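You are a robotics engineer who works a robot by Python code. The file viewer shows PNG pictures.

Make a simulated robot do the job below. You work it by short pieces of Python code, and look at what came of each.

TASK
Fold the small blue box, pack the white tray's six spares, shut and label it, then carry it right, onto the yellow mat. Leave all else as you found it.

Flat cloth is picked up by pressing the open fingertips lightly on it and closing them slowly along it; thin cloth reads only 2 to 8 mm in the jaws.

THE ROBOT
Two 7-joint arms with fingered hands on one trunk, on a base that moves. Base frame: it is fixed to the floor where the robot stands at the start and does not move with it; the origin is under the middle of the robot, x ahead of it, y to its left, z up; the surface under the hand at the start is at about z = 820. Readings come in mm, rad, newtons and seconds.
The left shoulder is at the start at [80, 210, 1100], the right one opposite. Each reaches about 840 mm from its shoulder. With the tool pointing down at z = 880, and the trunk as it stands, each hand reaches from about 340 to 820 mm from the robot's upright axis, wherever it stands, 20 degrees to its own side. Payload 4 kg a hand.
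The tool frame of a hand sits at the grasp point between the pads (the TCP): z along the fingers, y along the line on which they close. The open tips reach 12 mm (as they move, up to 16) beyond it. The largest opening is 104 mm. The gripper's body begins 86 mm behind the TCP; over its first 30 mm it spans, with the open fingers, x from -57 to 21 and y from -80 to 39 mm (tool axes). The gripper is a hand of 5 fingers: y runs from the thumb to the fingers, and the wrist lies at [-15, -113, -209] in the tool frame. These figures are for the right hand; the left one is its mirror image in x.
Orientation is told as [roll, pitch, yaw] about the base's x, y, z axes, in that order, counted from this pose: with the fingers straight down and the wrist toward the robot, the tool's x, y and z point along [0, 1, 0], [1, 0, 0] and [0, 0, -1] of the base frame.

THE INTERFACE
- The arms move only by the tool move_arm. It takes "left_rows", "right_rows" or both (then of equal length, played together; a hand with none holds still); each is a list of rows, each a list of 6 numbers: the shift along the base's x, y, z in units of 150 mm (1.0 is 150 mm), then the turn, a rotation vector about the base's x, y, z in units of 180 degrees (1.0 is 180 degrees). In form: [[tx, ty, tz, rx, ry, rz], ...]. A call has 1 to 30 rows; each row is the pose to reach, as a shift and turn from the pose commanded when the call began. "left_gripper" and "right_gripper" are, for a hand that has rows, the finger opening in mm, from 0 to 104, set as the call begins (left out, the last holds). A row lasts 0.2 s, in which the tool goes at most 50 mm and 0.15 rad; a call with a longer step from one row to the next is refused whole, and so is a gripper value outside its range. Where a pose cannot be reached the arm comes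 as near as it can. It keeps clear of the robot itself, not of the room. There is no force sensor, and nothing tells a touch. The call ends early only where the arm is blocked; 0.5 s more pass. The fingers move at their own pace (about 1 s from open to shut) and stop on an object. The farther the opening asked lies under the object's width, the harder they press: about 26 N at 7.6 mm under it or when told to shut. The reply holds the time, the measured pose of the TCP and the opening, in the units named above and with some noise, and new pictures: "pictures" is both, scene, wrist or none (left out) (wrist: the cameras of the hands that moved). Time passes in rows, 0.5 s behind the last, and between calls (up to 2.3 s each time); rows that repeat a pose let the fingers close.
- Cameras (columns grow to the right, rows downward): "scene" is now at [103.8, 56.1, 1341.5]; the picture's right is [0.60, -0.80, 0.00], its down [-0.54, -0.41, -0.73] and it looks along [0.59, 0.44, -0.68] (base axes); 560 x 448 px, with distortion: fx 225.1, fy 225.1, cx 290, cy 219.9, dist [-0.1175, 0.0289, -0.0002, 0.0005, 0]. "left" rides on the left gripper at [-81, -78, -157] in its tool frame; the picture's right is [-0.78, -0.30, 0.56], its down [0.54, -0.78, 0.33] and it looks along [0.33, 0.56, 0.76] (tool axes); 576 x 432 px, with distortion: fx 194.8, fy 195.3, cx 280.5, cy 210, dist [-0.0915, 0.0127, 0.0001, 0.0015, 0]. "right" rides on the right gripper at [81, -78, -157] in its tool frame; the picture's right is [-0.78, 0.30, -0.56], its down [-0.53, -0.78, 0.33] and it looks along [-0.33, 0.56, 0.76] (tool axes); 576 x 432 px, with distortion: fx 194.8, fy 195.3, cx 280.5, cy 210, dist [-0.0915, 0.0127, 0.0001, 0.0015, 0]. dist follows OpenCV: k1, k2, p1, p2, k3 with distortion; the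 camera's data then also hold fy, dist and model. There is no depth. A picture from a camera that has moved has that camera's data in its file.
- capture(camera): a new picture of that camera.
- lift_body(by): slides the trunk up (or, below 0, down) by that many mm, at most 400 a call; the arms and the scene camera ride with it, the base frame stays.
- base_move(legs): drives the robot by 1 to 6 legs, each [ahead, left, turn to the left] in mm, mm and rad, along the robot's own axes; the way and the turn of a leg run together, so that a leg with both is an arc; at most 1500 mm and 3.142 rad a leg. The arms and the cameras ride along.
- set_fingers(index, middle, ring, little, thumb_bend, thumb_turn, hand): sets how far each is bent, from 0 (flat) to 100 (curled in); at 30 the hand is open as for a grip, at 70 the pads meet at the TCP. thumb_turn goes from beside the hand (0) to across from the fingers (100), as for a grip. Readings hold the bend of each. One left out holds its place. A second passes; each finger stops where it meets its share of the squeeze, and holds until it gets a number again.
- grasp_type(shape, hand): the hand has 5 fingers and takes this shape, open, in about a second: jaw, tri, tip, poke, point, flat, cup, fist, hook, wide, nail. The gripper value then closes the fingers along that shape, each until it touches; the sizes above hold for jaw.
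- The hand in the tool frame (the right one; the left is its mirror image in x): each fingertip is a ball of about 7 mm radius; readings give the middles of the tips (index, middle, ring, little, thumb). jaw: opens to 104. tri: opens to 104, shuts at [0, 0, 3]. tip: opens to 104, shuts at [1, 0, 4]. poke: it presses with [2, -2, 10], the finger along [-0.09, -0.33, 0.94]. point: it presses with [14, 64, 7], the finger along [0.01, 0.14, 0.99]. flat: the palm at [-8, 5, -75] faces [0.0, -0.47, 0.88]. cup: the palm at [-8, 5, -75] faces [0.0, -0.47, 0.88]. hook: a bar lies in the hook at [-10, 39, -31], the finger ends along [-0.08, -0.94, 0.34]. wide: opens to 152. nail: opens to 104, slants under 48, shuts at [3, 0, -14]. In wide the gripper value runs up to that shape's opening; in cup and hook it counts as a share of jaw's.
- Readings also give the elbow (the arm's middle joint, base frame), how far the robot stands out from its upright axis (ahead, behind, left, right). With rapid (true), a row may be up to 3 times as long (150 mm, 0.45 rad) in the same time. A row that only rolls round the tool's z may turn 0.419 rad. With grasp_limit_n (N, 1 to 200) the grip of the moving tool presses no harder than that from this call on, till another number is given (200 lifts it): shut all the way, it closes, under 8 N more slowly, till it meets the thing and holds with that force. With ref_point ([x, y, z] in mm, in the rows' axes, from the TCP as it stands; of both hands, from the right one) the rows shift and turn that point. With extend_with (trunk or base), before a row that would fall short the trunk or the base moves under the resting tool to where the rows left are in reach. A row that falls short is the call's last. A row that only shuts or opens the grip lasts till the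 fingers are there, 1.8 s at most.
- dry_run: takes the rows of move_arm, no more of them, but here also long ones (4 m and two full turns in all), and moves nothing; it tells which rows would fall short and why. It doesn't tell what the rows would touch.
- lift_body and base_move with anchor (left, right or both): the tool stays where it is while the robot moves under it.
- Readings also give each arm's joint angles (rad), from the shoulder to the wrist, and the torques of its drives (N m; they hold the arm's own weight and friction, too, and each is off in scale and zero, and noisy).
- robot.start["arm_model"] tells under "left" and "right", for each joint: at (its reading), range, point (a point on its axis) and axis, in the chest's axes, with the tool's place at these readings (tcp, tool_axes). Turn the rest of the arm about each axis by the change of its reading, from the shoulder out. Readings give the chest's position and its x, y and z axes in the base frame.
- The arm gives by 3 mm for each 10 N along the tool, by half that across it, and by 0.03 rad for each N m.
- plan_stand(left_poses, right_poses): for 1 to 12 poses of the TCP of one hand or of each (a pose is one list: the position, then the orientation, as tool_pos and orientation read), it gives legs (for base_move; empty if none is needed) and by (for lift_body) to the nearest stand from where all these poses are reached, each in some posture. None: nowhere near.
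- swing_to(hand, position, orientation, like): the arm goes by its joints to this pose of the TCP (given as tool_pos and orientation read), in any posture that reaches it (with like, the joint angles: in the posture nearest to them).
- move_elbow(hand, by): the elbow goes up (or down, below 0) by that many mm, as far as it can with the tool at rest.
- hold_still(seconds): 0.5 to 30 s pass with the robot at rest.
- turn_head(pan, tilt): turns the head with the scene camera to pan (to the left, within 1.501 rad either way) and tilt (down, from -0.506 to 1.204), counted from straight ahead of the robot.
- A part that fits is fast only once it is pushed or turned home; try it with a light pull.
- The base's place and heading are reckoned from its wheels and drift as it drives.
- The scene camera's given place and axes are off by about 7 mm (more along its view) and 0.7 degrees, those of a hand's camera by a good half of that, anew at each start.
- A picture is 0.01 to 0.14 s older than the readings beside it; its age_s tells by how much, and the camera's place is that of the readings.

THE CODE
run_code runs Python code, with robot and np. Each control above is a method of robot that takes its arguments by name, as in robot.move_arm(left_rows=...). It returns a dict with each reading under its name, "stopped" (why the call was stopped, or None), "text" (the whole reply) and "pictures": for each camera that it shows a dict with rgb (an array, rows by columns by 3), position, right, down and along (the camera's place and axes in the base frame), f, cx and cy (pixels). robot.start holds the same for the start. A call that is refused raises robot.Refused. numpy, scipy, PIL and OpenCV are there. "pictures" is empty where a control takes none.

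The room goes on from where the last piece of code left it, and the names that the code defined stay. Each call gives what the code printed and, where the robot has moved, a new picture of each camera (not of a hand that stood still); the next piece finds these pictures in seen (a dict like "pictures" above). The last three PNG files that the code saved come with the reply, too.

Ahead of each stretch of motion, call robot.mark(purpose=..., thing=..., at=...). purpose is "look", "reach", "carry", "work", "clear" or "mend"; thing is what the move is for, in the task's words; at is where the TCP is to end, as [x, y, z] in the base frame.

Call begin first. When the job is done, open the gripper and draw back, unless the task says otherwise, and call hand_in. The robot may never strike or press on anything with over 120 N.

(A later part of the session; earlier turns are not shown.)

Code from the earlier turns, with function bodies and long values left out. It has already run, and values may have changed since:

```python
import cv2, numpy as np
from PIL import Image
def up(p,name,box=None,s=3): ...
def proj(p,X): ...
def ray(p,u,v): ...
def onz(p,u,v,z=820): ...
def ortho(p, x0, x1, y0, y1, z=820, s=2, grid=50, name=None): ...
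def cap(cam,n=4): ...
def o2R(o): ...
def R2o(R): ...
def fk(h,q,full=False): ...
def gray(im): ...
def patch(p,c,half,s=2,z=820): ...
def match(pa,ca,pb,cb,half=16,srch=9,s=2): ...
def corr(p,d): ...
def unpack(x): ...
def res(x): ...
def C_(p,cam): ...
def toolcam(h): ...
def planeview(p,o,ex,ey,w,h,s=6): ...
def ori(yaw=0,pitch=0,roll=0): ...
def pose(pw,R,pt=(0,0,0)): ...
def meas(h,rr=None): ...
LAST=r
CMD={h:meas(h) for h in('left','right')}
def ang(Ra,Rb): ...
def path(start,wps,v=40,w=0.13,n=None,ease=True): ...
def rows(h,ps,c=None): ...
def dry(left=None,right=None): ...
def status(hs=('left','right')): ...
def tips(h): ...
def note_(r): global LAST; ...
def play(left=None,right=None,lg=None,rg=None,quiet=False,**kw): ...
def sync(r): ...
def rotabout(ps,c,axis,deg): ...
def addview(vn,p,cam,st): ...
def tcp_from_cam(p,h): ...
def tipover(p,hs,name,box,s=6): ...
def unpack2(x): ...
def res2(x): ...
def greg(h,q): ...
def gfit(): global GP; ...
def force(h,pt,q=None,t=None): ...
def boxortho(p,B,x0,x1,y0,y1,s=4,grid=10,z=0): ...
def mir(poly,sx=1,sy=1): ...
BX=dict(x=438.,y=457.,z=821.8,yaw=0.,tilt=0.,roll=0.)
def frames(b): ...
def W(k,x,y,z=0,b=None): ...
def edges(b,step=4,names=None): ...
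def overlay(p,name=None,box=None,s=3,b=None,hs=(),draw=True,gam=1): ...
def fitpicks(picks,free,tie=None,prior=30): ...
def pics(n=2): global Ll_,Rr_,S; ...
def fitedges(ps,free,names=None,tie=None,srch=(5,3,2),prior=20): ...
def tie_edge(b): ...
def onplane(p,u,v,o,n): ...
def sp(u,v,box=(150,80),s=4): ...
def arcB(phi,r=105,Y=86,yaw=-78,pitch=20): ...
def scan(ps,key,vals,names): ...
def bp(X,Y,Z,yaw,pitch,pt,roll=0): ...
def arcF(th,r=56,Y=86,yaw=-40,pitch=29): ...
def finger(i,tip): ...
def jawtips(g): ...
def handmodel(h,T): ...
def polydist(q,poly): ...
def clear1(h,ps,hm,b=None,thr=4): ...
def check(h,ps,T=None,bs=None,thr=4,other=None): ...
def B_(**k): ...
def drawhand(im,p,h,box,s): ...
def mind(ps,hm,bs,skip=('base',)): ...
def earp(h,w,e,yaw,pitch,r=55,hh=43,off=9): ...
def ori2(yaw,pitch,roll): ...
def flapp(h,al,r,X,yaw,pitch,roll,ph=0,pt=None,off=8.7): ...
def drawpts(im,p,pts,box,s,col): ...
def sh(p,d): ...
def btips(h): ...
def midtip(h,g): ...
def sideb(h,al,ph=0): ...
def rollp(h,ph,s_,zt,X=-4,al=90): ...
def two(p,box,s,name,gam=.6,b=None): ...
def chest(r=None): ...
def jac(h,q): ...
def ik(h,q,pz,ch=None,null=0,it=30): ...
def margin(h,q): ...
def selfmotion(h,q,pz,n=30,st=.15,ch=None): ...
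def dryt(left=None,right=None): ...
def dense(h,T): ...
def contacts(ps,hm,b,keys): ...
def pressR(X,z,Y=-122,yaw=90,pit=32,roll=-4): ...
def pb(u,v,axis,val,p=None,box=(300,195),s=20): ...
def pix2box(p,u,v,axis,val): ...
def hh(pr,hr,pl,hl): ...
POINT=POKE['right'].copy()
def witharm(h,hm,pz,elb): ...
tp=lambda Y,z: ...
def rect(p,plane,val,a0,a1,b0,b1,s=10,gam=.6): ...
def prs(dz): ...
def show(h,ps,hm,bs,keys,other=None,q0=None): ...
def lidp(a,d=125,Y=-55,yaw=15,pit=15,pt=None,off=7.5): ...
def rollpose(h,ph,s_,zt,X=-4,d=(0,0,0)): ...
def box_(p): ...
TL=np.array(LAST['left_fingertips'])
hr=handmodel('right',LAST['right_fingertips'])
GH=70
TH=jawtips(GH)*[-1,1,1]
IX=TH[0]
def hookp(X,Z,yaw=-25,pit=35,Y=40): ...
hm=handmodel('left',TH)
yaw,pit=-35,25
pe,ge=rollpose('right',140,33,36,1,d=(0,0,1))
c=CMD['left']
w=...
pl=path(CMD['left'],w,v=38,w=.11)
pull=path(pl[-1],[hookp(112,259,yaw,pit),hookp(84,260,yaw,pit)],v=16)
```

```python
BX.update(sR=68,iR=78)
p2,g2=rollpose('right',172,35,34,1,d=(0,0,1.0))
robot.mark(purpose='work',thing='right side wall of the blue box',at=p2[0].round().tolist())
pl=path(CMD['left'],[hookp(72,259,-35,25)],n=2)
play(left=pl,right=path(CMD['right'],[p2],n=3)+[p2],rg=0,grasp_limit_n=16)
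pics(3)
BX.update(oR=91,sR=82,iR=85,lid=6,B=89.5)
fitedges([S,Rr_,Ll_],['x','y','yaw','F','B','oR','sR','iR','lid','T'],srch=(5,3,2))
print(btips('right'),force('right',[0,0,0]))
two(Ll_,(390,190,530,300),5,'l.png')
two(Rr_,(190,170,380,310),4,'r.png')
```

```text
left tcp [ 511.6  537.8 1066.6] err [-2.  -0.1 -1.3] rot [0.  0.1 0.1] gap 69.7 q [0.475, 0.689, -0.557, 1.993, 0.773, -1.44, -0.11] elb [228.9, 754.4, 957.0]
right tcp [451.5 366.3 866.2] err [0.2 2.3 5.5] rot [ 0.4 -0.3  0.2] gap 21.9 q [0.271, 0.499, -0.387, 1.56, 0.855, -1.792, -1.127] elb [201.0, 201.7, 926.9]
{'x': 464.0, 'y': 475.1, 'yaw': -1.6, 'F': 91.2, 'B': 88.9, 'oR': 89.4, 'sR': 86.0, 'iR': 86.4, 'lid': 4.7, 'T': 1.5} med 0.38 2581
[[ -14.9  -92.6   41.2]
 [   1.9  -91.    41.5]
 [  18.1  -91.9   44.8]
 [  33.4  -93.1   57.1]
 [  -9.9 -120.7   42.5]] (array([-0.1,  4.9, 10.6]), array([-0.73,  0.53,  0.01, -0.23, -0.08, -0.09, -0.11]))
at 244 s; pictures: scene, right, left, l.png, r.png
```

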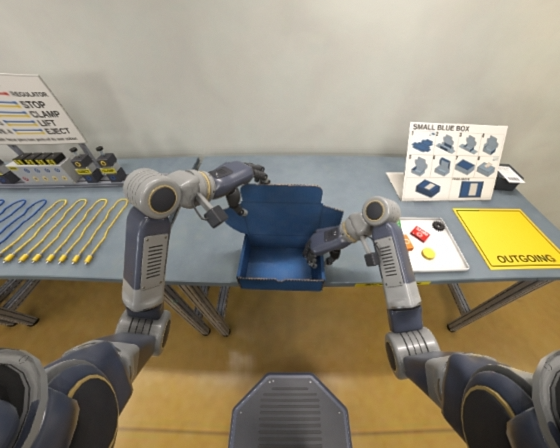

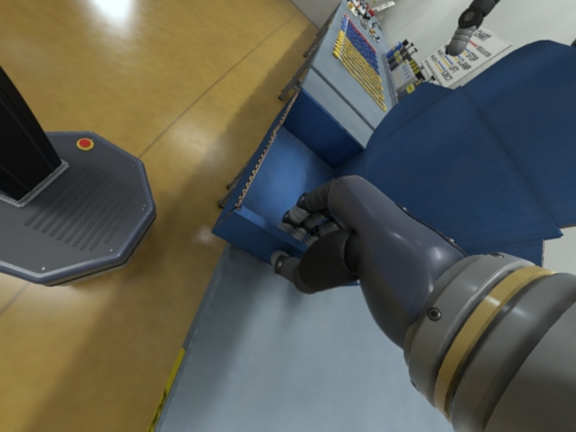

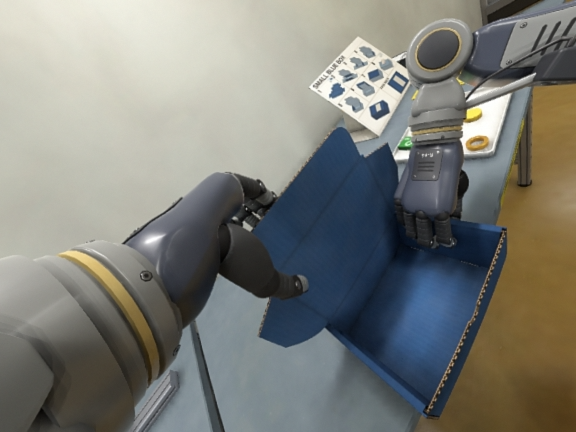

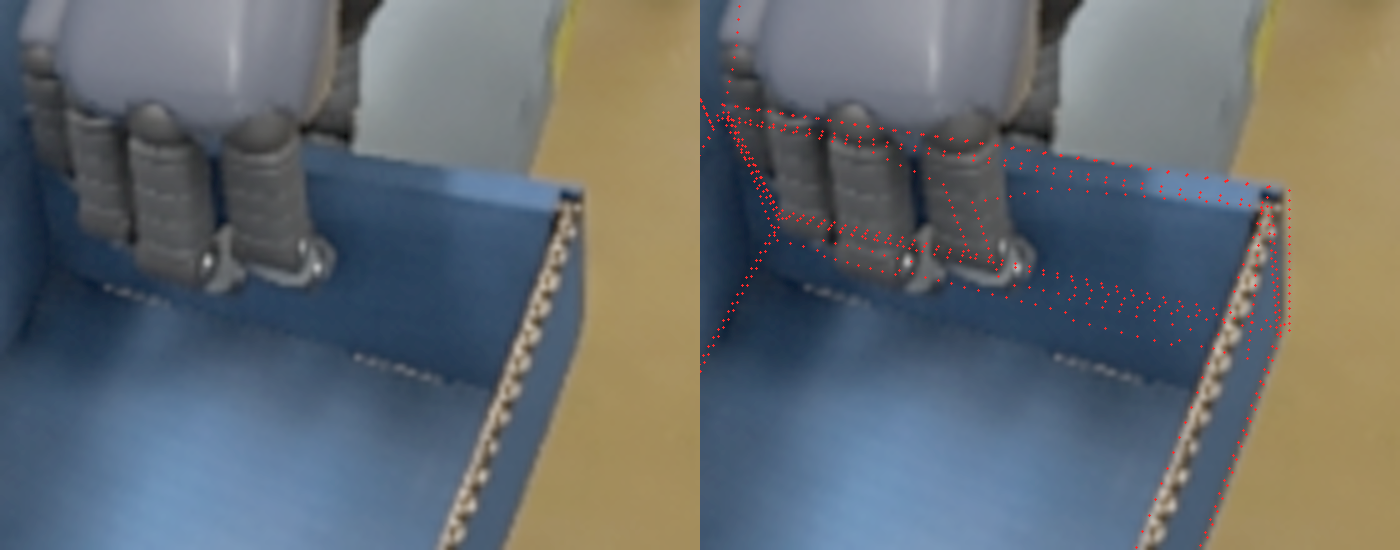

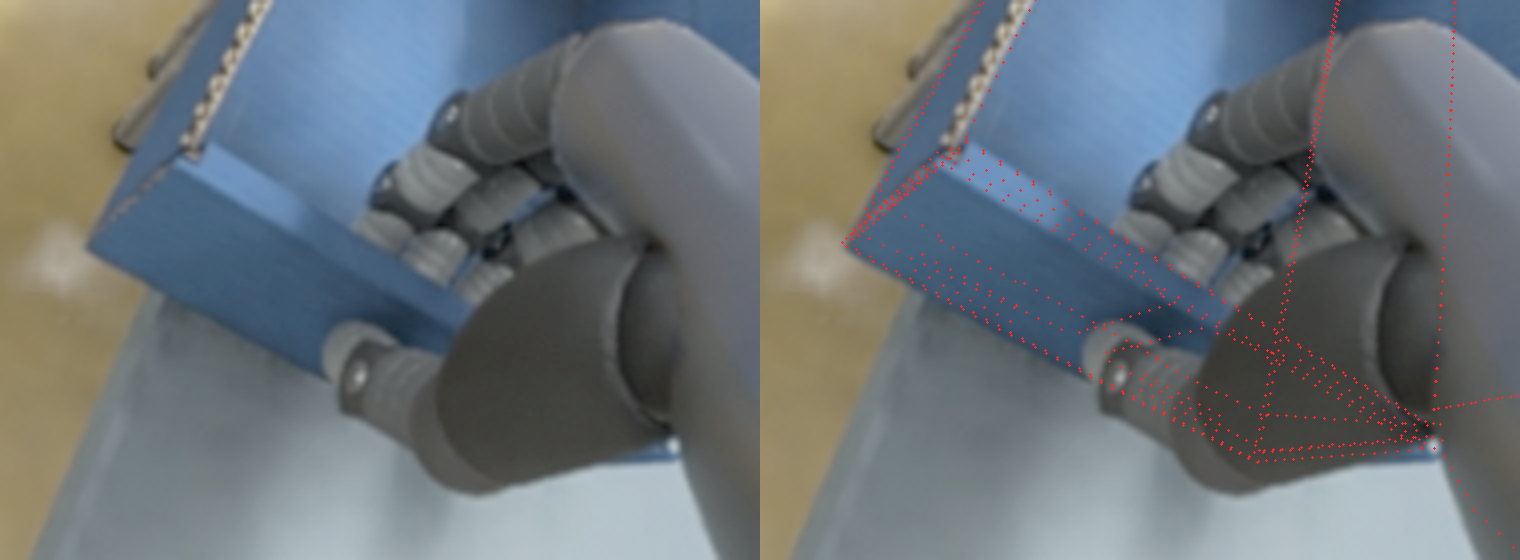

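```python
pics(6)
BX.update(sR=80,iR=80,oR=91)
nm=['base','F','B','lid','T','oL','sL','dL','dR','oR']
fitedges([S,Rr_,Ll_],['x','y','z','yaw','tilt','roll','F','B','oR','lid','T','dL','dR'],names=nm,srch=(7,4,2,2))
overlay(Ll_,'l.png',(300,170,540,432),4,gam=.6)
overlay(Rr_,'r.png',(190,70,420,310),4,gam=.6)
two(S,(215,160,355,300),5,'s.png')
Rb,tb=frames(BX)['base']
for p in (S,Rr_,Ll_): print(box_(p['position']))
print(btips('right'))
```

```text
{'x': 463.8, 'y': 476.1, 'z': 822.1, 'yaw': -1.5, 'tilt': -0.2, 'roll': 0.2, 'F': 90.9, 'B': 88.4, 'oR': 94.0, 'lid': 5.2, 'T': 2.9, 'dL': 9.9, 'dR': 1.6} med 0.26 1908
[-349.6  -29.6  608.8]
[ -99.2 -190.1  200.2]
[-119.4   84.7  355.9]
[[ -14.9  -93.4   41.3]
 [   1.9  -91.8   41.6]
 [  18.1  -92.7   45.1]
 [  33.3  -93.9   57.5]
 [ -10.  -121.5   42.7]]
at 244 s; pictures: l.png, r.png, s.png
```

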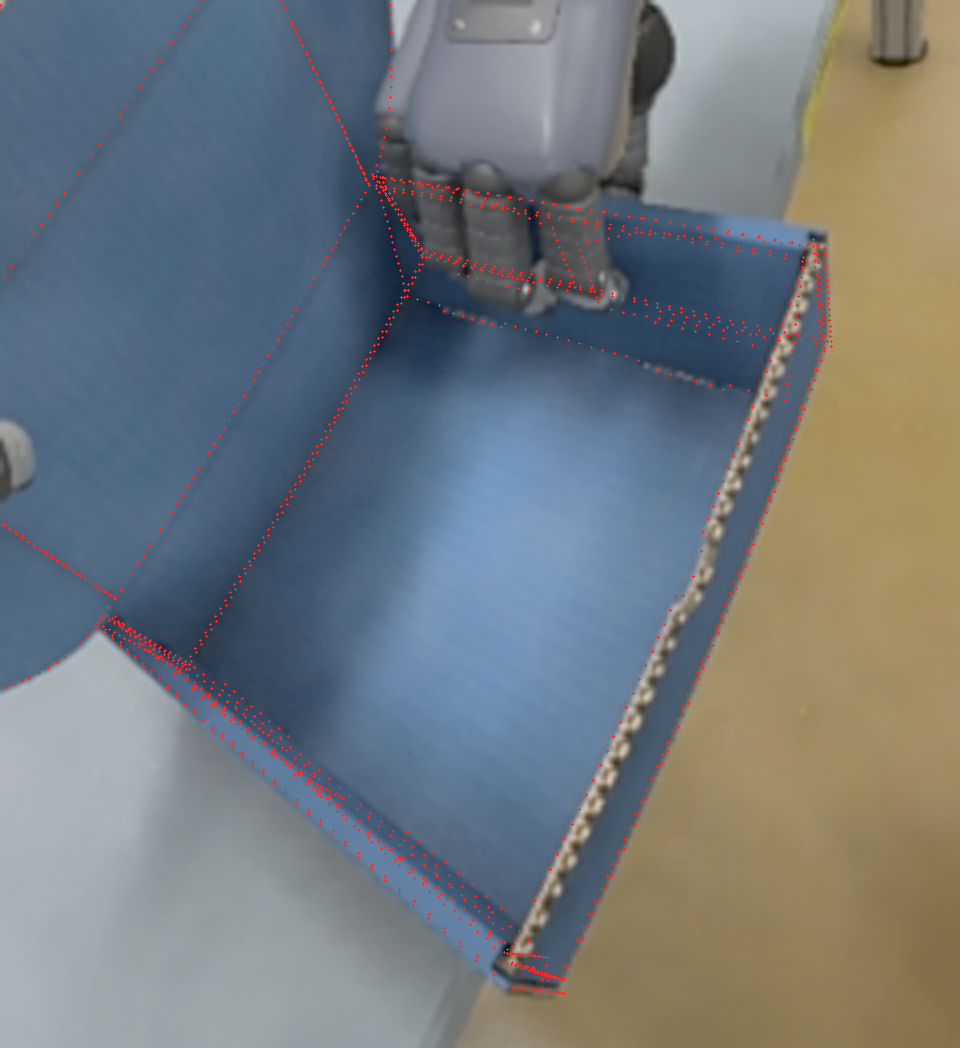

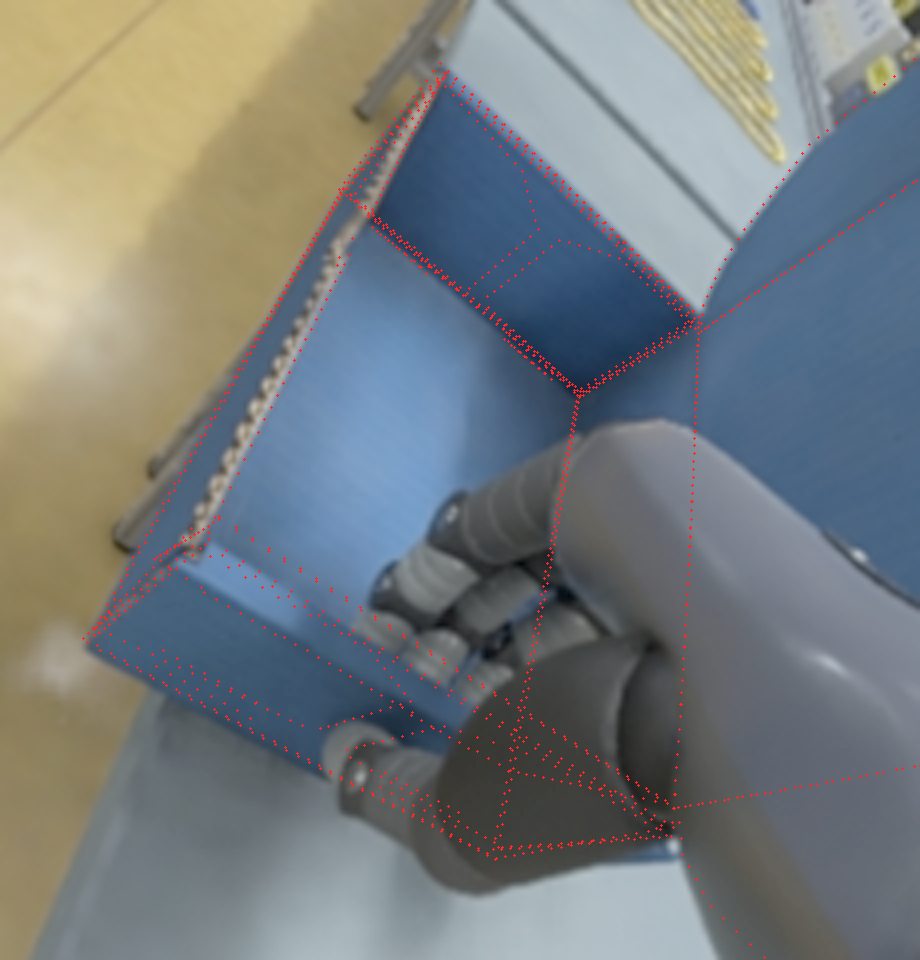

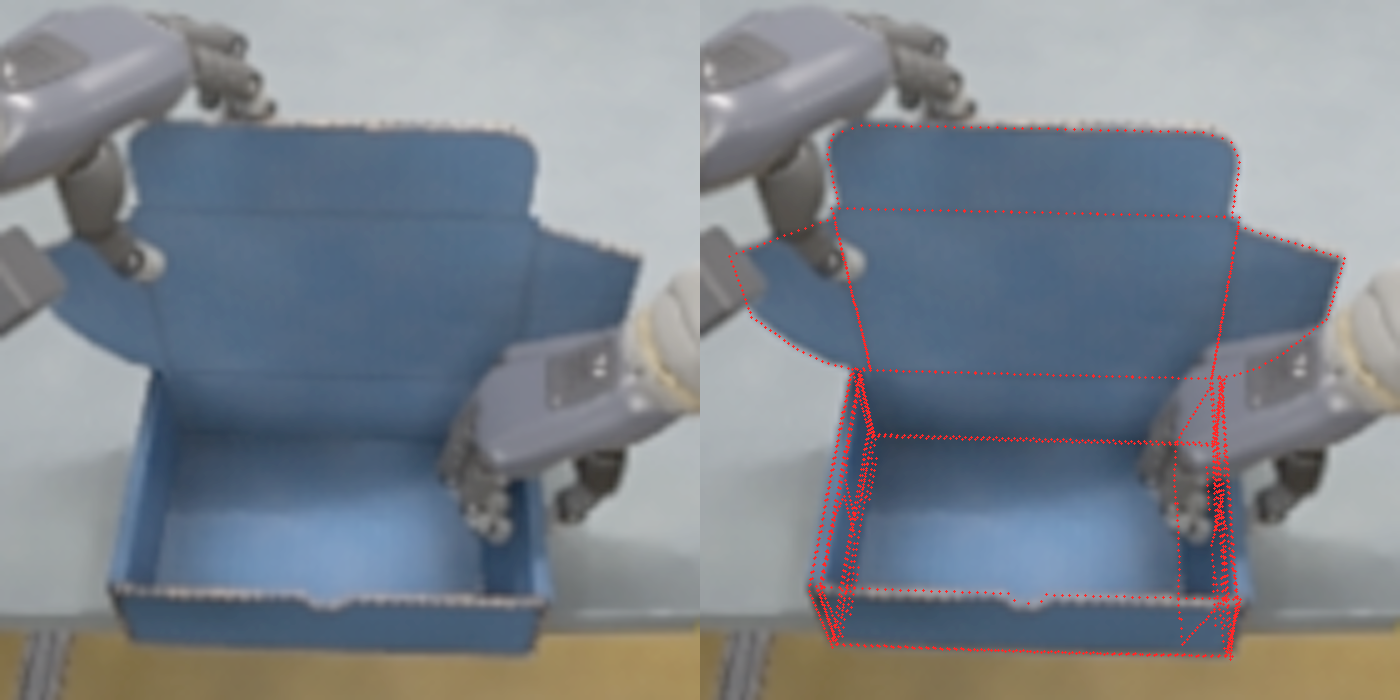

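```python
def prof(p,z,X0,X1,Y0,Y1,st=.25):
    Rb,tb=frames(BX)['base']; Ys=np.arange(Y0,Y1,st); Xs=np.arange(X0,X1,.5); A,B=np.meshgrid(Xs,Ys)
    Q=np.stack([A,B,np.full_like(A,z)],-1).reshape(-1,3)@Rb.T+tb
    uv=proj(p,Q).astype(np.float32).reshape(A.shape+(2,))
    im=cv2.remap(p['rgb'].astype(np.float32),uv[...,0],uv[...,1],cv2.INTER_CUBIC)
    return Ys,im.mean(1)
def plotp(items,name,Wd=1200,H=260):
    ims=[]
    for t,(Ys,v) in items:
        im=np.full((H,Wd,3),255,np.uint8); xs=(Ys-Ys[0])/(Ys[-1]-Ys[0])*(Wd-1)
        for y in range(int(np.ceil(Ys[0])),int(Ys[-1])+1):
            x=int((y-Ys[0])/(Ys[-1]-Ys[0])*(Wd-1)); cv2.line(im,(x,0),(x,H),(200,200,200) if y%5 else (120,120,120),1)
            if y%5==0: cv2.putText(im,str(y),(x+2,H-5),0,.45,(0,0,0),1)
        lo,hi=v.min(),v.max()
        for c,col in enumerate([(255,0,0),(0,160,0),(0,0,255)]):
            cv2.polylines(im,[np.c_[xs,H-20-(v[:,c]-lo)/(hi-lo)*(H-30)].astype(np.int32)],False,col,1)
        cv2.putText(im,t,(5,15),0,.5,(0,0,0),1); ims.append(im)
    Image.fromarray(np.vstack(ims)).save(name)
BX.update(oR=90.5)
plotp([('S strip',prof(S,69,-65,-40,-130,-90)),('R strip',prof(Rr_,69,-65,-45,-130,-90)),('L strip',prof(Ll_,69,-65,-40,-130,-90))],'a.png')
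plotp([('S bottom X-20..-5',prof(S,0,-24,-12,-110,-65)),('S tab',prof(S,0,-40,-28,-110,-65)),('L tab front',prof(Ll_,0,-48,-30,-110,-65)),('L tab back',prof(Ll_,0,32,50,-110,-65)),('L mid',prof(Ll_,0,-20,15,-110,-65))],'b.png',H=200)
Image.fromarray(np.vstack([rect(Ll_,'z',0,-80,80,-120,-65,7),rect(S,'z',0,-80,80,-120,-65,7)])).save('c.png')
```

```text
at 244 s; pictures: a.png, b.png, c.png
```

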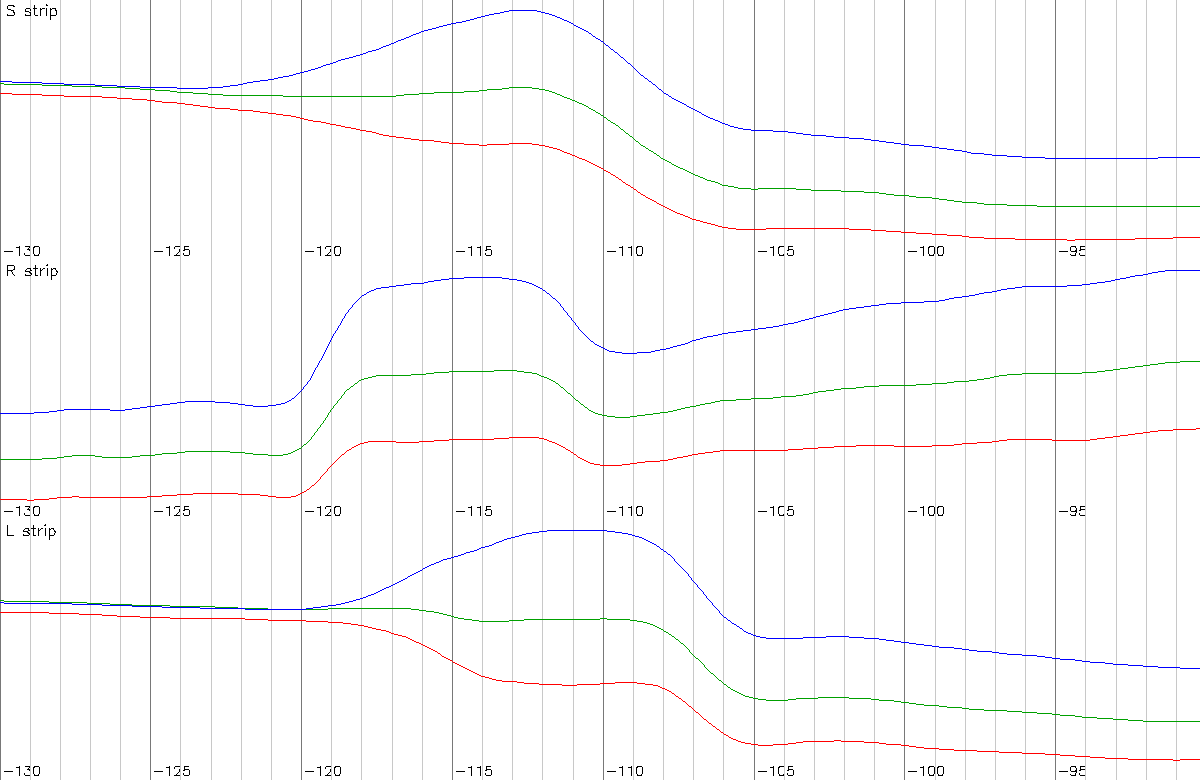

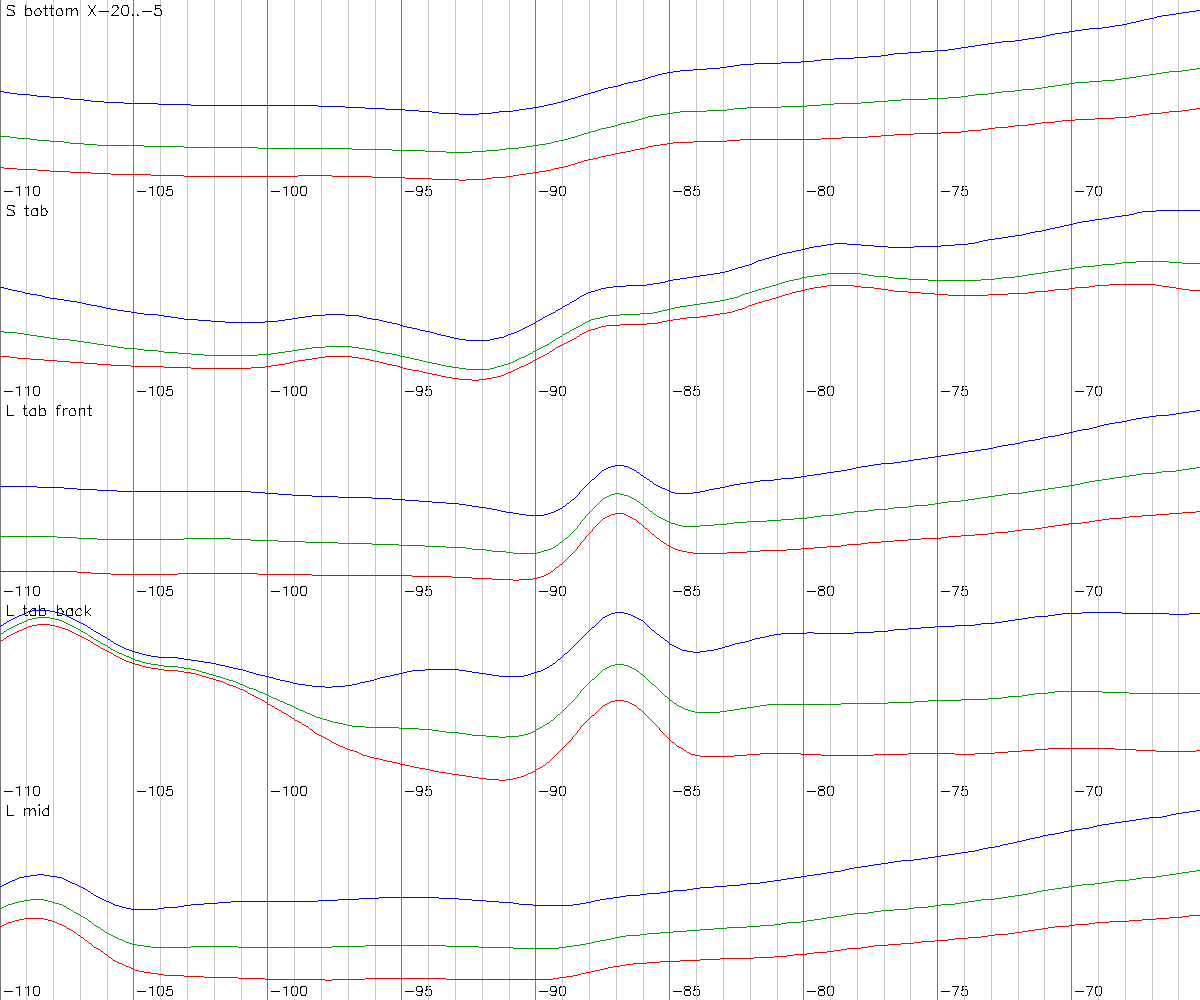

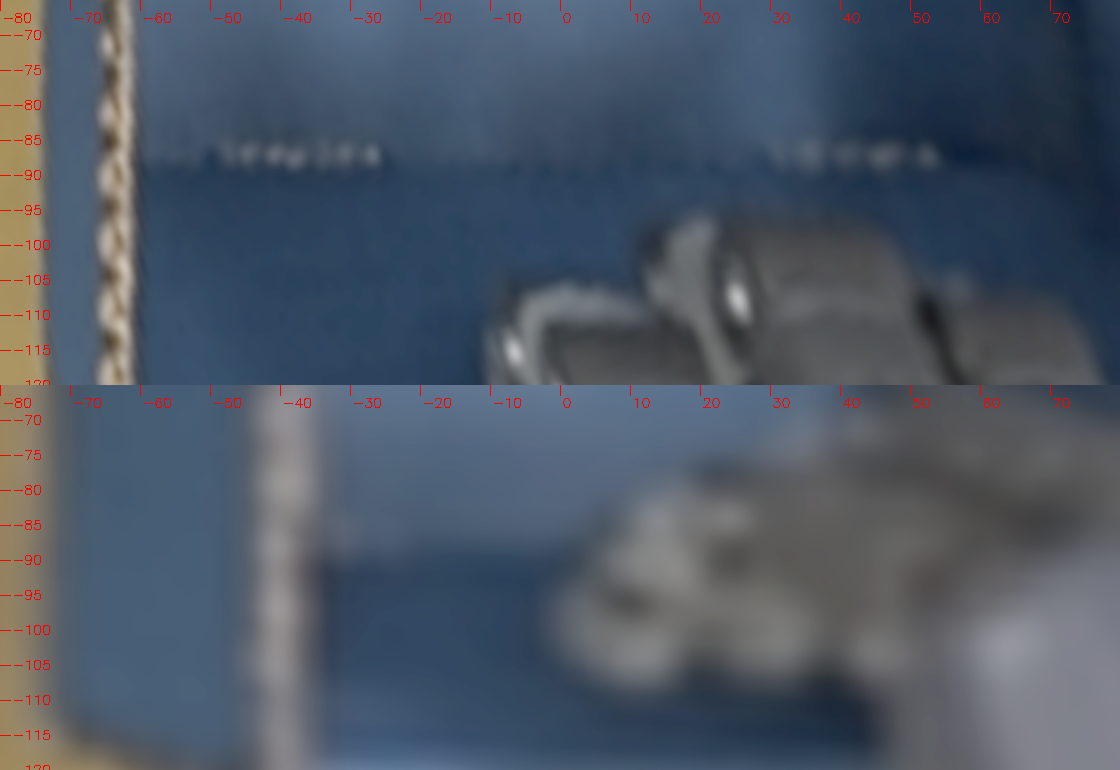

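```python
BX.update(oR=89.5,sR=93,iR=70,tilt=0,roll=0,z=821.9,y=475.6)
Rb,tb=frames(BX)['base']
print(box_(W('iR',40,-260,-1)),box_(W('sR',0,-191,-1)))
def tcpb(X,Y,Z,pit,yaw=90): return bp(X,Y,Z,yaw,pit,[0,0,0])
print(box_(CMD['right'][0]),box_(meas('right')[0]),btips('right'))
for (Y,z,pit,g,ph) in((-101,27,-6,32,(80,74)),(-102,26,-7,29,(90,71)),(-107,26,-10,18,(80,91)),(-111,26,-12,9,(70,110))):
    p=tcpb(-10,Y,z,pit); T=jawtips(g); hm=handmodel('right',T)
    print(g,box_(T@p[1].T+p[0])[[1,4]].tolist(),contacts(p,hm,B_(sR=ph[0],iR=ph[1]),['oR','sR','iR','lid','dR']))
    nm,P_,rad=hm; Wp=box_(P_@p[1].T+p[0])
    print('   ',[(n,w.tolist()) for n,w in zip(nm,Wp) if n.startswith('th')])
print(dryt(right=path(CMD['right'],[tcpb(-10,-101,27,-6),tcpb(-10,-111,26,-12)],n=6)))
```

```text
[ 40.  -88.4   1.4] [   0.  -109.1   67.2]
[  -9.4 -111.9   38.8] [  -9.3 -109.6   44.3] [[ -14.8  -93.    41.2]
 [   2.   -91.5   41.5]
 [  18.2  -92.3   44.9]
 [  33.5  -93.6   57.2]
 [  -9.8 -121.2   42.5]]
32 [[1.0, -78.6, 20.3], [-10.0, -125.2, 26.5]] {'oR': ('thTIP', 0.9, [-10.0, -125.0, 27.0]), 'sR': ('thP', 4.3, [-11.0, -132.0, 68.0]), 'iR': ('idxTIP', -2.5, [-16.0, -79.0, 20.0]), 'lid': ('palm', 24.8, [33.0, -87.0, 104.0]), 'dR': ('cuff', 26.1, [5.0, -166.0, 204.0])}
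    [('thenar', [-12.8, -122.1, 113.1]), ('thenar', [-12.5, -125.8, 102.8]), ('thenar', [-12.3, -129.4, 92.4]), ('thP', [-12.0, -133.8, 80.0]), ('thP', [-11.3, -131.7, 68.1]), ('thP', [-10.7, -129.7, 56.3]), ('thP', [-10.0, -127.6, 44.5]), ('thD', [-10.0, -126.4, 35.5]), ('thTIP', [-10.0, -125.2, 26.5])]
29 [[1.0, -81.2, 19.2], [-10.0, -124.7, 25.8]] {'oR': ('thTIP', 0.5, [-10.0, -125.0, 26.0]), 'sR': ('thP', 4.0, [-11.0, -131.0, 68.0]), 'iR': ('idxTIP', 2.0, [-16.0, -81.0, 19.0]), 'lid': ('palm', 24.9, [33.0, -87.0, 103.0]), 'dR': ('cuff', 25.9, [5.0, -164.0, 204.0])}
    [('thenar', [-12.8, -121.6, 112.5]), ('thenar', [-12.6, -125.3, 102.1]), ('thenar', [-12.3, -129.1, 91.8]), ('thP', [-12.0, -133.6, 79.4]), ('thP', [-11.3, -131.5, 67.5]), ('thP', [-10.7, -129.4, 55.6]), ('thP', [-10.0, -127.3, 43.8]), ('thD', [-10.0, -126.0, 34.8]), ('thTIP', [-10.0, -124.7, 25.8])]
18 [[1.0, -91.9, 19.3], [-10.0, -124.3, 26.0]] {'oR': ('thTIP', 0.0, [-10.0, -124.0, 26.0]), 'sR': ('thP', 4.9, [-11.0, -132.0, 68.0]), 'iR': ('idxTIP', 0.7, [-16.0, -92.0, 19.0]), 'lid': ('palm', 25.0, [33.0, -88.0, 102.0]), 'dR': ('cuff', 26.3, [5.0, -159.0, 207.0])}
    [('thenar', [-12.8, -121.8, 113.2]), ('thenar', [-12.6, -125.9, 103.0]), ('thenar', [-12.3, -129.9, 92.7]), ('thP', [-12.0, -134.7, 80.4]), ('thP', [-11.3, -132.3, 68.3]), ('thP', [-10.7, -129.9, 56.2]), ('thP', [-10.0, -127.5, 44.2]), ('thD', [-10.0, -125.9, 35.1]), ('thTIP', [-10.0, -124.3, 26.0])]
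9 [[1.0, -100.5, 20.0], [-10.0, -123.9, 25.7]] {'oR': ('thTIP', -0.4, [-10.0, -124.0, 26.0]), 'sR': ('thP', 5.9, [-11.0, -133.0, 69.0]), 'iR': ('idxTIP', 0.5, [-16.0, -101.0, 19.0]), 'lid': ('palm', 25.0, [33.0, -89.0, 101.0]), 'dR': ('cuff', 26.6, [5.0, -157.0, 209.0])}
    [('thenar', [-12.8, -122.6, 113.6]), ('thenar', [-12.5, -126.8, 103.3]), ('thenar', [-12.3, -131.0, 93.1]), ('thP', [-12.0, -136.0, 80.8]), ('thP', [-11.3, -133.3, 68.5]), ('thP', [-10.7, -130.5, 56.3]), ('thP', [-10.0, -127.8, 44.1]), ('thD', [-10.0, -125.8, 34.9]), ('thTIP', [-10.0, -123.9, 25.7])]
every row is in reach
at 244 s; pictures: scene
```

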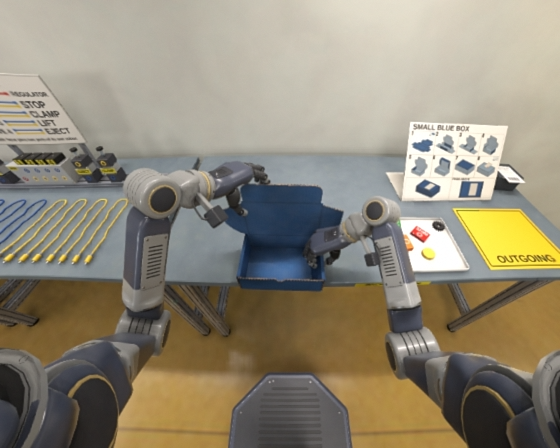

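```python
pA=tcpb(-10,-99.5,26,-5); pB=tcpb(-10,-109.5,25.5,-13)
robot.mark(purpose='work',thing='right side wall of the blue box',at=pB[0].round().tolist())
play(right=path(CMD['right'],[tcpb(-10,-101,41,2),pA],n=4),rg=33,grasp_limit_n=200,quiet=True)
print(btips('right'),force('right',[0,0,0]))
play(right=path(CMD['right'],[pB],n=4)+[pB],rg=0)
pics(4)
BX.update(oR=90,sR=75,iR=100)
fitedges([S,Rr_,Ll_],['x','y','yaw','tilt','roll','F','B','lid','T','dL','dR'],names=['base','F','B','lid','T','oL','sL','dL','dR'],srch=(6,4,2))
print(btips('right'),force('right',[0,0,0]))
two(Ll_,(380,190,530,310),5,'l.png')
two(Rr_,(190,170,380,310),4,'r.png')
```

```text
[[ -16.   -76.9   23. ]
 [   0.8  -75.9   22.7]
 [  17.7  -75.6   26.1]
 [  33.7  -74.6   37.6]
 [  -9.  -118.9   27.4]] (array([ 0.6, -2.4,  2.8]), array([-0.87,  0.97, -0.4 , -0.65, -0.1 , -0.11, -0.02]))
right tcp [449.7 366.8 846.5] err [-1.1  0.4 -0.9] rot [ 0.1 -0.2  0.1] gap 16.7 q [0.201, 0.546, -0.492, 1.531, 0.675, -1.82, -1.058] elb [214.7, 205.9, 934.6]
{'x': 461.4, 'y': 480.0, 'yaw': -0.7, 'tilt': 1.6, 'roll': 0.0, 'F': 91.7, 'B': 88.0, 'lid': 3.2, 'T': 1.2, 'dL': 9.2, 'dR': 1.2} med 0.32 1694
[[ -14.6 -100.3   19.8]
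 [   0.7  -99.3   18.4]
 [  18.4  -98.3   21.4]
 [  32.1  -96.2   32.1]
 [ -10.3 -118.2   26.8]] (array([-0.2,  0.5, -0.8]), array([-0.67,  0.35, -0.24, -0.09, -0.1 , -0.06, -0.08]))
at 247 s; pictures: scene, right, l.png, r.png
```

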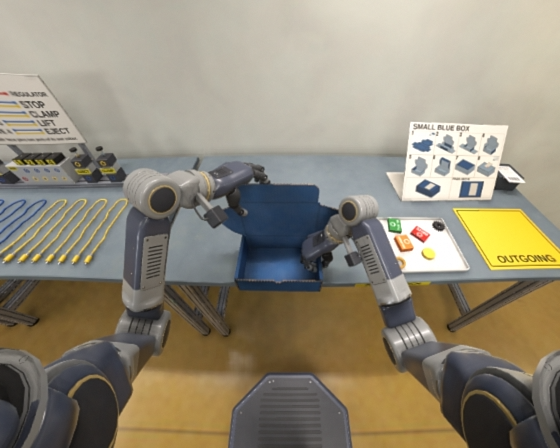

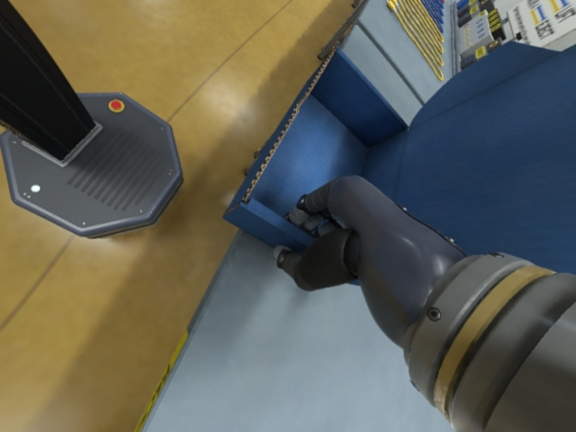

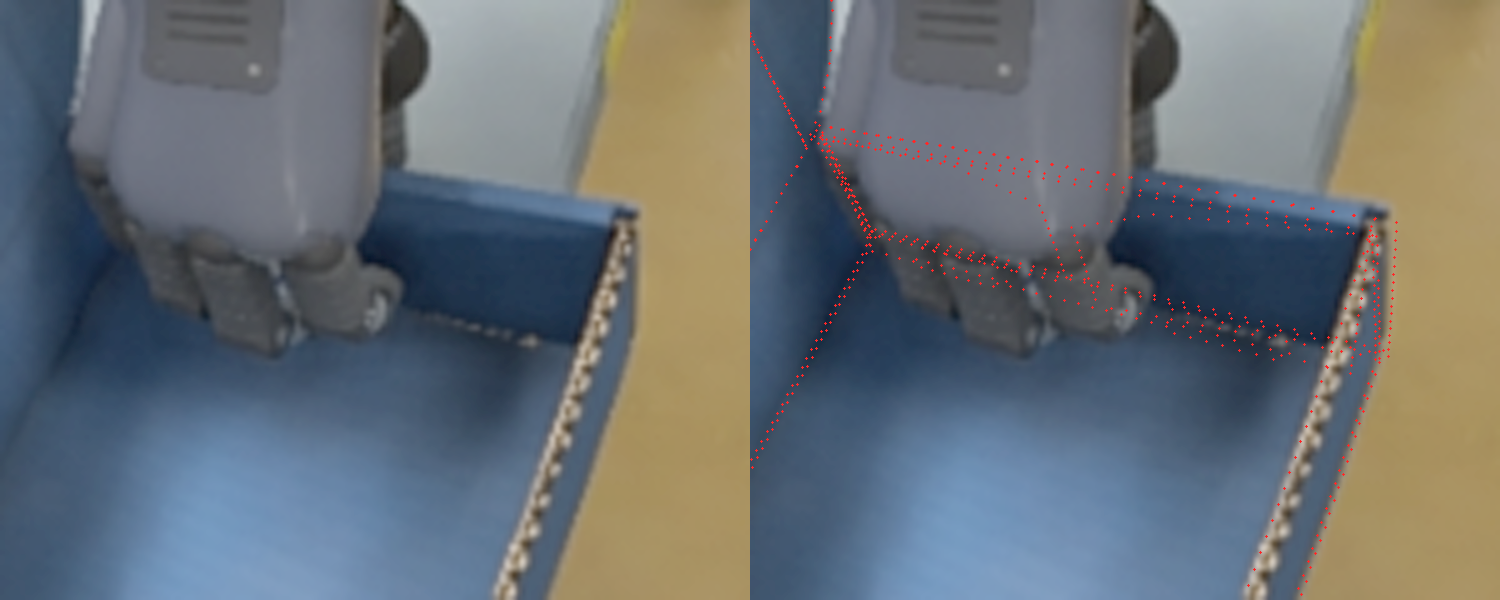

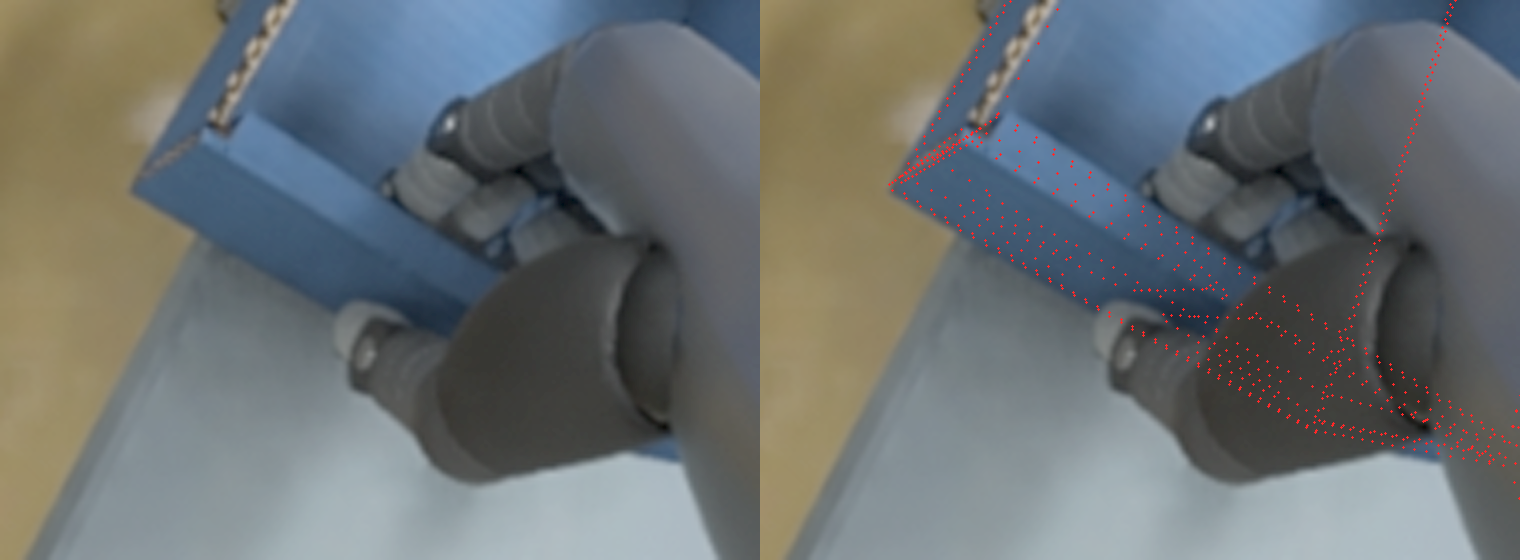

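```python
pics(6)
BX.update(oR=90,sR=70,iR=110)
fitedges([S,Rr_,Ll_],['x','y','z','yaw','tilt','roll','F','B','lid','T','dL','dR'],names=['base','F','B','lid','T','oL','sL','dL','dR'],srch=(4,2,2))
Rb,tb=frames(BX)['base']
for p in (S,Rr_,Ll_): print(box_(p['position']))
plotp([('S strip',prof(S,69,-65,-50,-130,-90)),('R strip',prof(Rr_,69,-65,-45,-130,-90)),('L strip',prof(Ll_,69,-65,-40,-130,-90)),('L tab',prof(Ll_,0,-48,-30,-130,-90))],'a.png',H=200)
Image.fromarray(np.vstack([rect(Ll_,'z',0,-80,80,-135,-85,7),rect(Ll_,'Y',-107.5,-80,80,-10,80,7)])).save('c.png')
print(btips('right'))
```

```text
{'x': 461.0, 'y': 480.0, 'z': 823.2, 'yaw': -0.6, 'tilt': 0.8, 'roll': -0.3, 'F': 91.1, 'B': 88.5, 'lid': 3.8, 'T': 0.6, 'dL': 8.1, 'dR': 1.5} med 0.26 1696
[-334.9  -34.5  613.4]
[ -94.2 -158.2  194.5]
[-108.5   77.1  357.9]
[[ -14.5 -100.3   17.8]
 [   0.8  -99.4   16.6]
 [  18.5  -98.4   19.8]
 [  32.   -96.3   30.8]
 [ -10.4 -118.2   24.7]]
at 247 s; pictures: a.png, c.png
```

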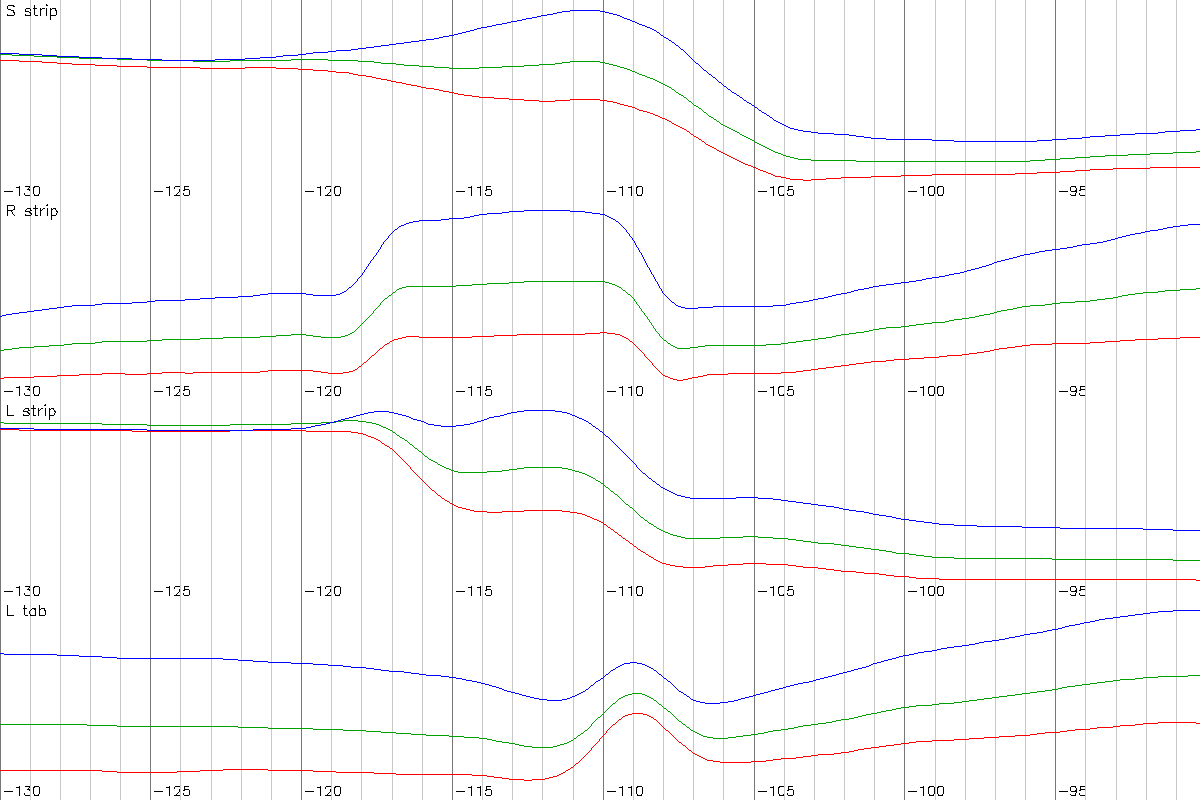

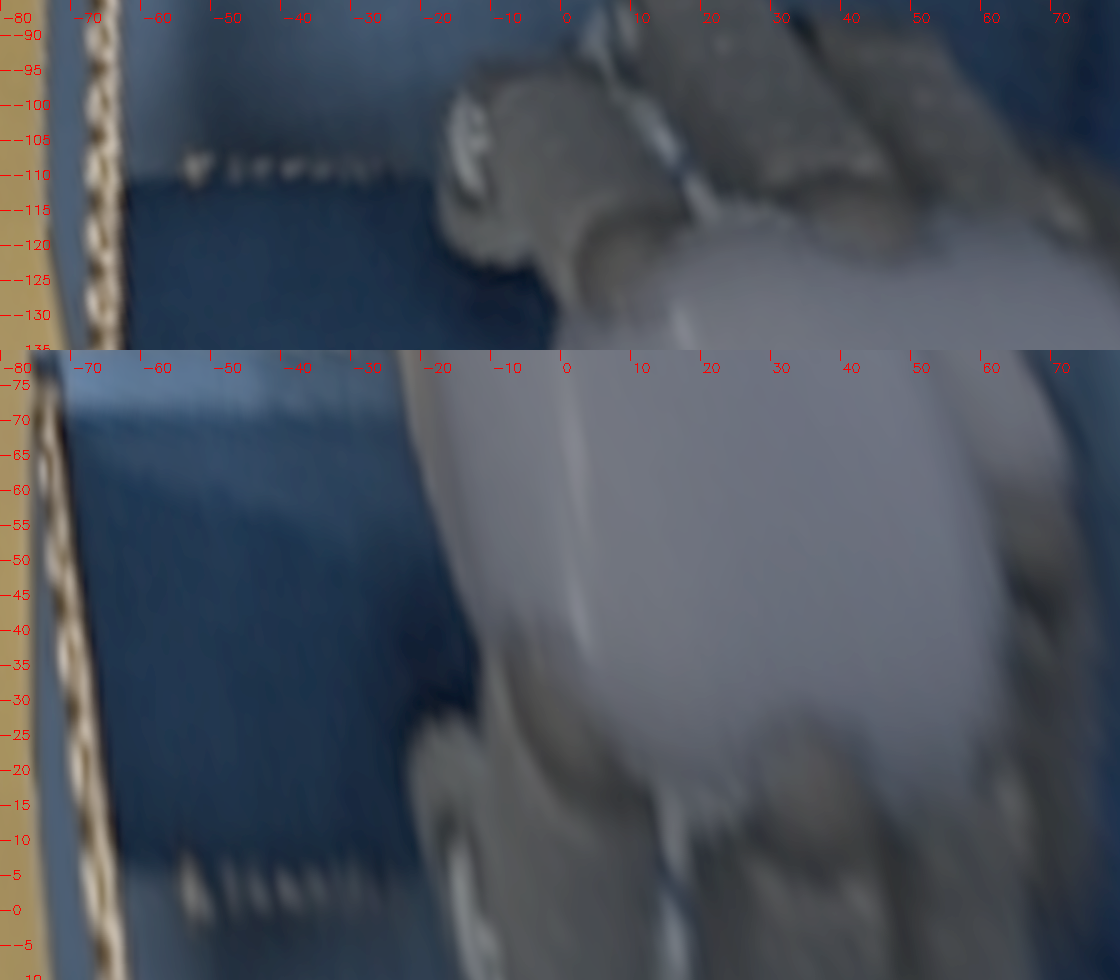

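```python
print(POINT)
PL=np.array(POINT,float)*[-1,1,1]
BX0=dict(BX)
DX=np.array([32,0,-1.2])
pR=sh(CMD['right'],DX)
BX.update(x=BX0['x']+32,z=821.9,tilt=0,roll=0,lid=-2,B=87.5,sR=78,iR=102)
def pressL(X,Y,Z,yaw=-35,pit=-12): return bp(X,Y,Z,yaw,pit,PL[0])
hl=handmodel('left',PL); hr=handmodel('right',LAST['right_fingertips']); hl0=handmodel('left',TH)
for yaw,pit in((-35,-12),(-40,-8),(-45,-8),(-30,-8)):
    pp=pressL(-52,-108.5,77,yaw,pit); pre=pressL(-56,-104,112,yaw,pit)
    c=CMD['left']
    pl=path(c,[sh(c,(6,0,32)),sh(c,(-45,-10,36)),pre],v=38,w=.11)
    print(yaw,pit,len(pl),dryt(left=pl+path(pre,[pp],n=3)),hh(pR,hr,pp,hl),hh(pR,hr,pre,hl0),contacts(pp,hl,BX,['F','sR']),contacts(pre,hl0,BX,['F','sR']))
    print('   ',[hh(pR,hr,p,hl0)[2] for p in pl])
```

```text
[[ 13.5  63.3  -0.2]
 [ -9.8  -6.7 -57.1]
 [-23.9 -10.  -62. ]
 [-37.7  -9.3 -66.8]
 [ 18.4  31.  -26.4]]
-35 -12 10 every row is in reach ('palm', 'idxP', 12.0) ('palm', 'midM', 14.2) {'F': ('idxTIP', 15.2, [-52.0, -109.0, 77.0]), 'sR': ('idxTIP', 0.0, [-52.0, -109.0, 77.0])} {'F': ('idxTIP', 36.3, [-70.0, -85.0, 111.0]), 'sR': ('idxTIP', 40.4, [-70.0, -85.0, 111.0])}
    [154.0, 151.3, 143.2, 130.7, 116.5, 99.1, 83.4, 67.7, 39.9, 14.2]
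-40 -8 9 every row is in reach ('palm', 'idxP', 14.1) ('palm', 'midM', 12.8) {'F': ('idxTIP', 15.2, [-52.0, -109.0, 77.0]), 'sR': ('idxTIP', 0.0, [-52.0, -109.0, 77.0])} {'F': ('idxTIP', 34.9, [-68.0, -84.0, 110.0]), 'sR': ('idxTIP', 39.6, [-68.0, -84.0, 110.0])}
    [154.1, 150.6, 141.5, 126.9, 109.3, 90.7, 72.8, 43.3, 12.8]
-45 -8 9 every row is in reach ('palm', 'idxP', 13.8) ('palm', 'midM', 10.8) {'F': ('idxTIP', 15.2, [-52.0, -109.0, 77.0]), 'sR': ('idxTIP', 0.0, [-52.0, -109.0, 77.0])} {'F': ('idxTIP', 35.2, [-66.0, -83.0, 110.0]), 'sR': ('idxTIP', 40.1, [-66.0, -83.0, 110.0])}
    [154.1, 150.6, 141.4, 126.5, 108.5, 89.9, 71.6, 41.5, 10.8]
-30 -8 9 every row is in reach ('palm', 'idxM', 14.6) ('palm', 'midM', 16.9) {'F': ('idxTIP', 15.2, [-52.0, -109.0, 77.0]), 'sR': ('idxTIP', 0.0, [-52.0, -109.0, 77.0])} {'F': ('idxTIP', 34.7, [-71.0, -87.0, 110.0]), 'sR': ('idxTIP', 38.4, [-71.0, -87.0, 110.0])}
    [154.2, 150.3, 140.9, 126.6, 109.6, 91.5, 74.3, 46.4, 16.9]
at 247 s; pictures: scene
```

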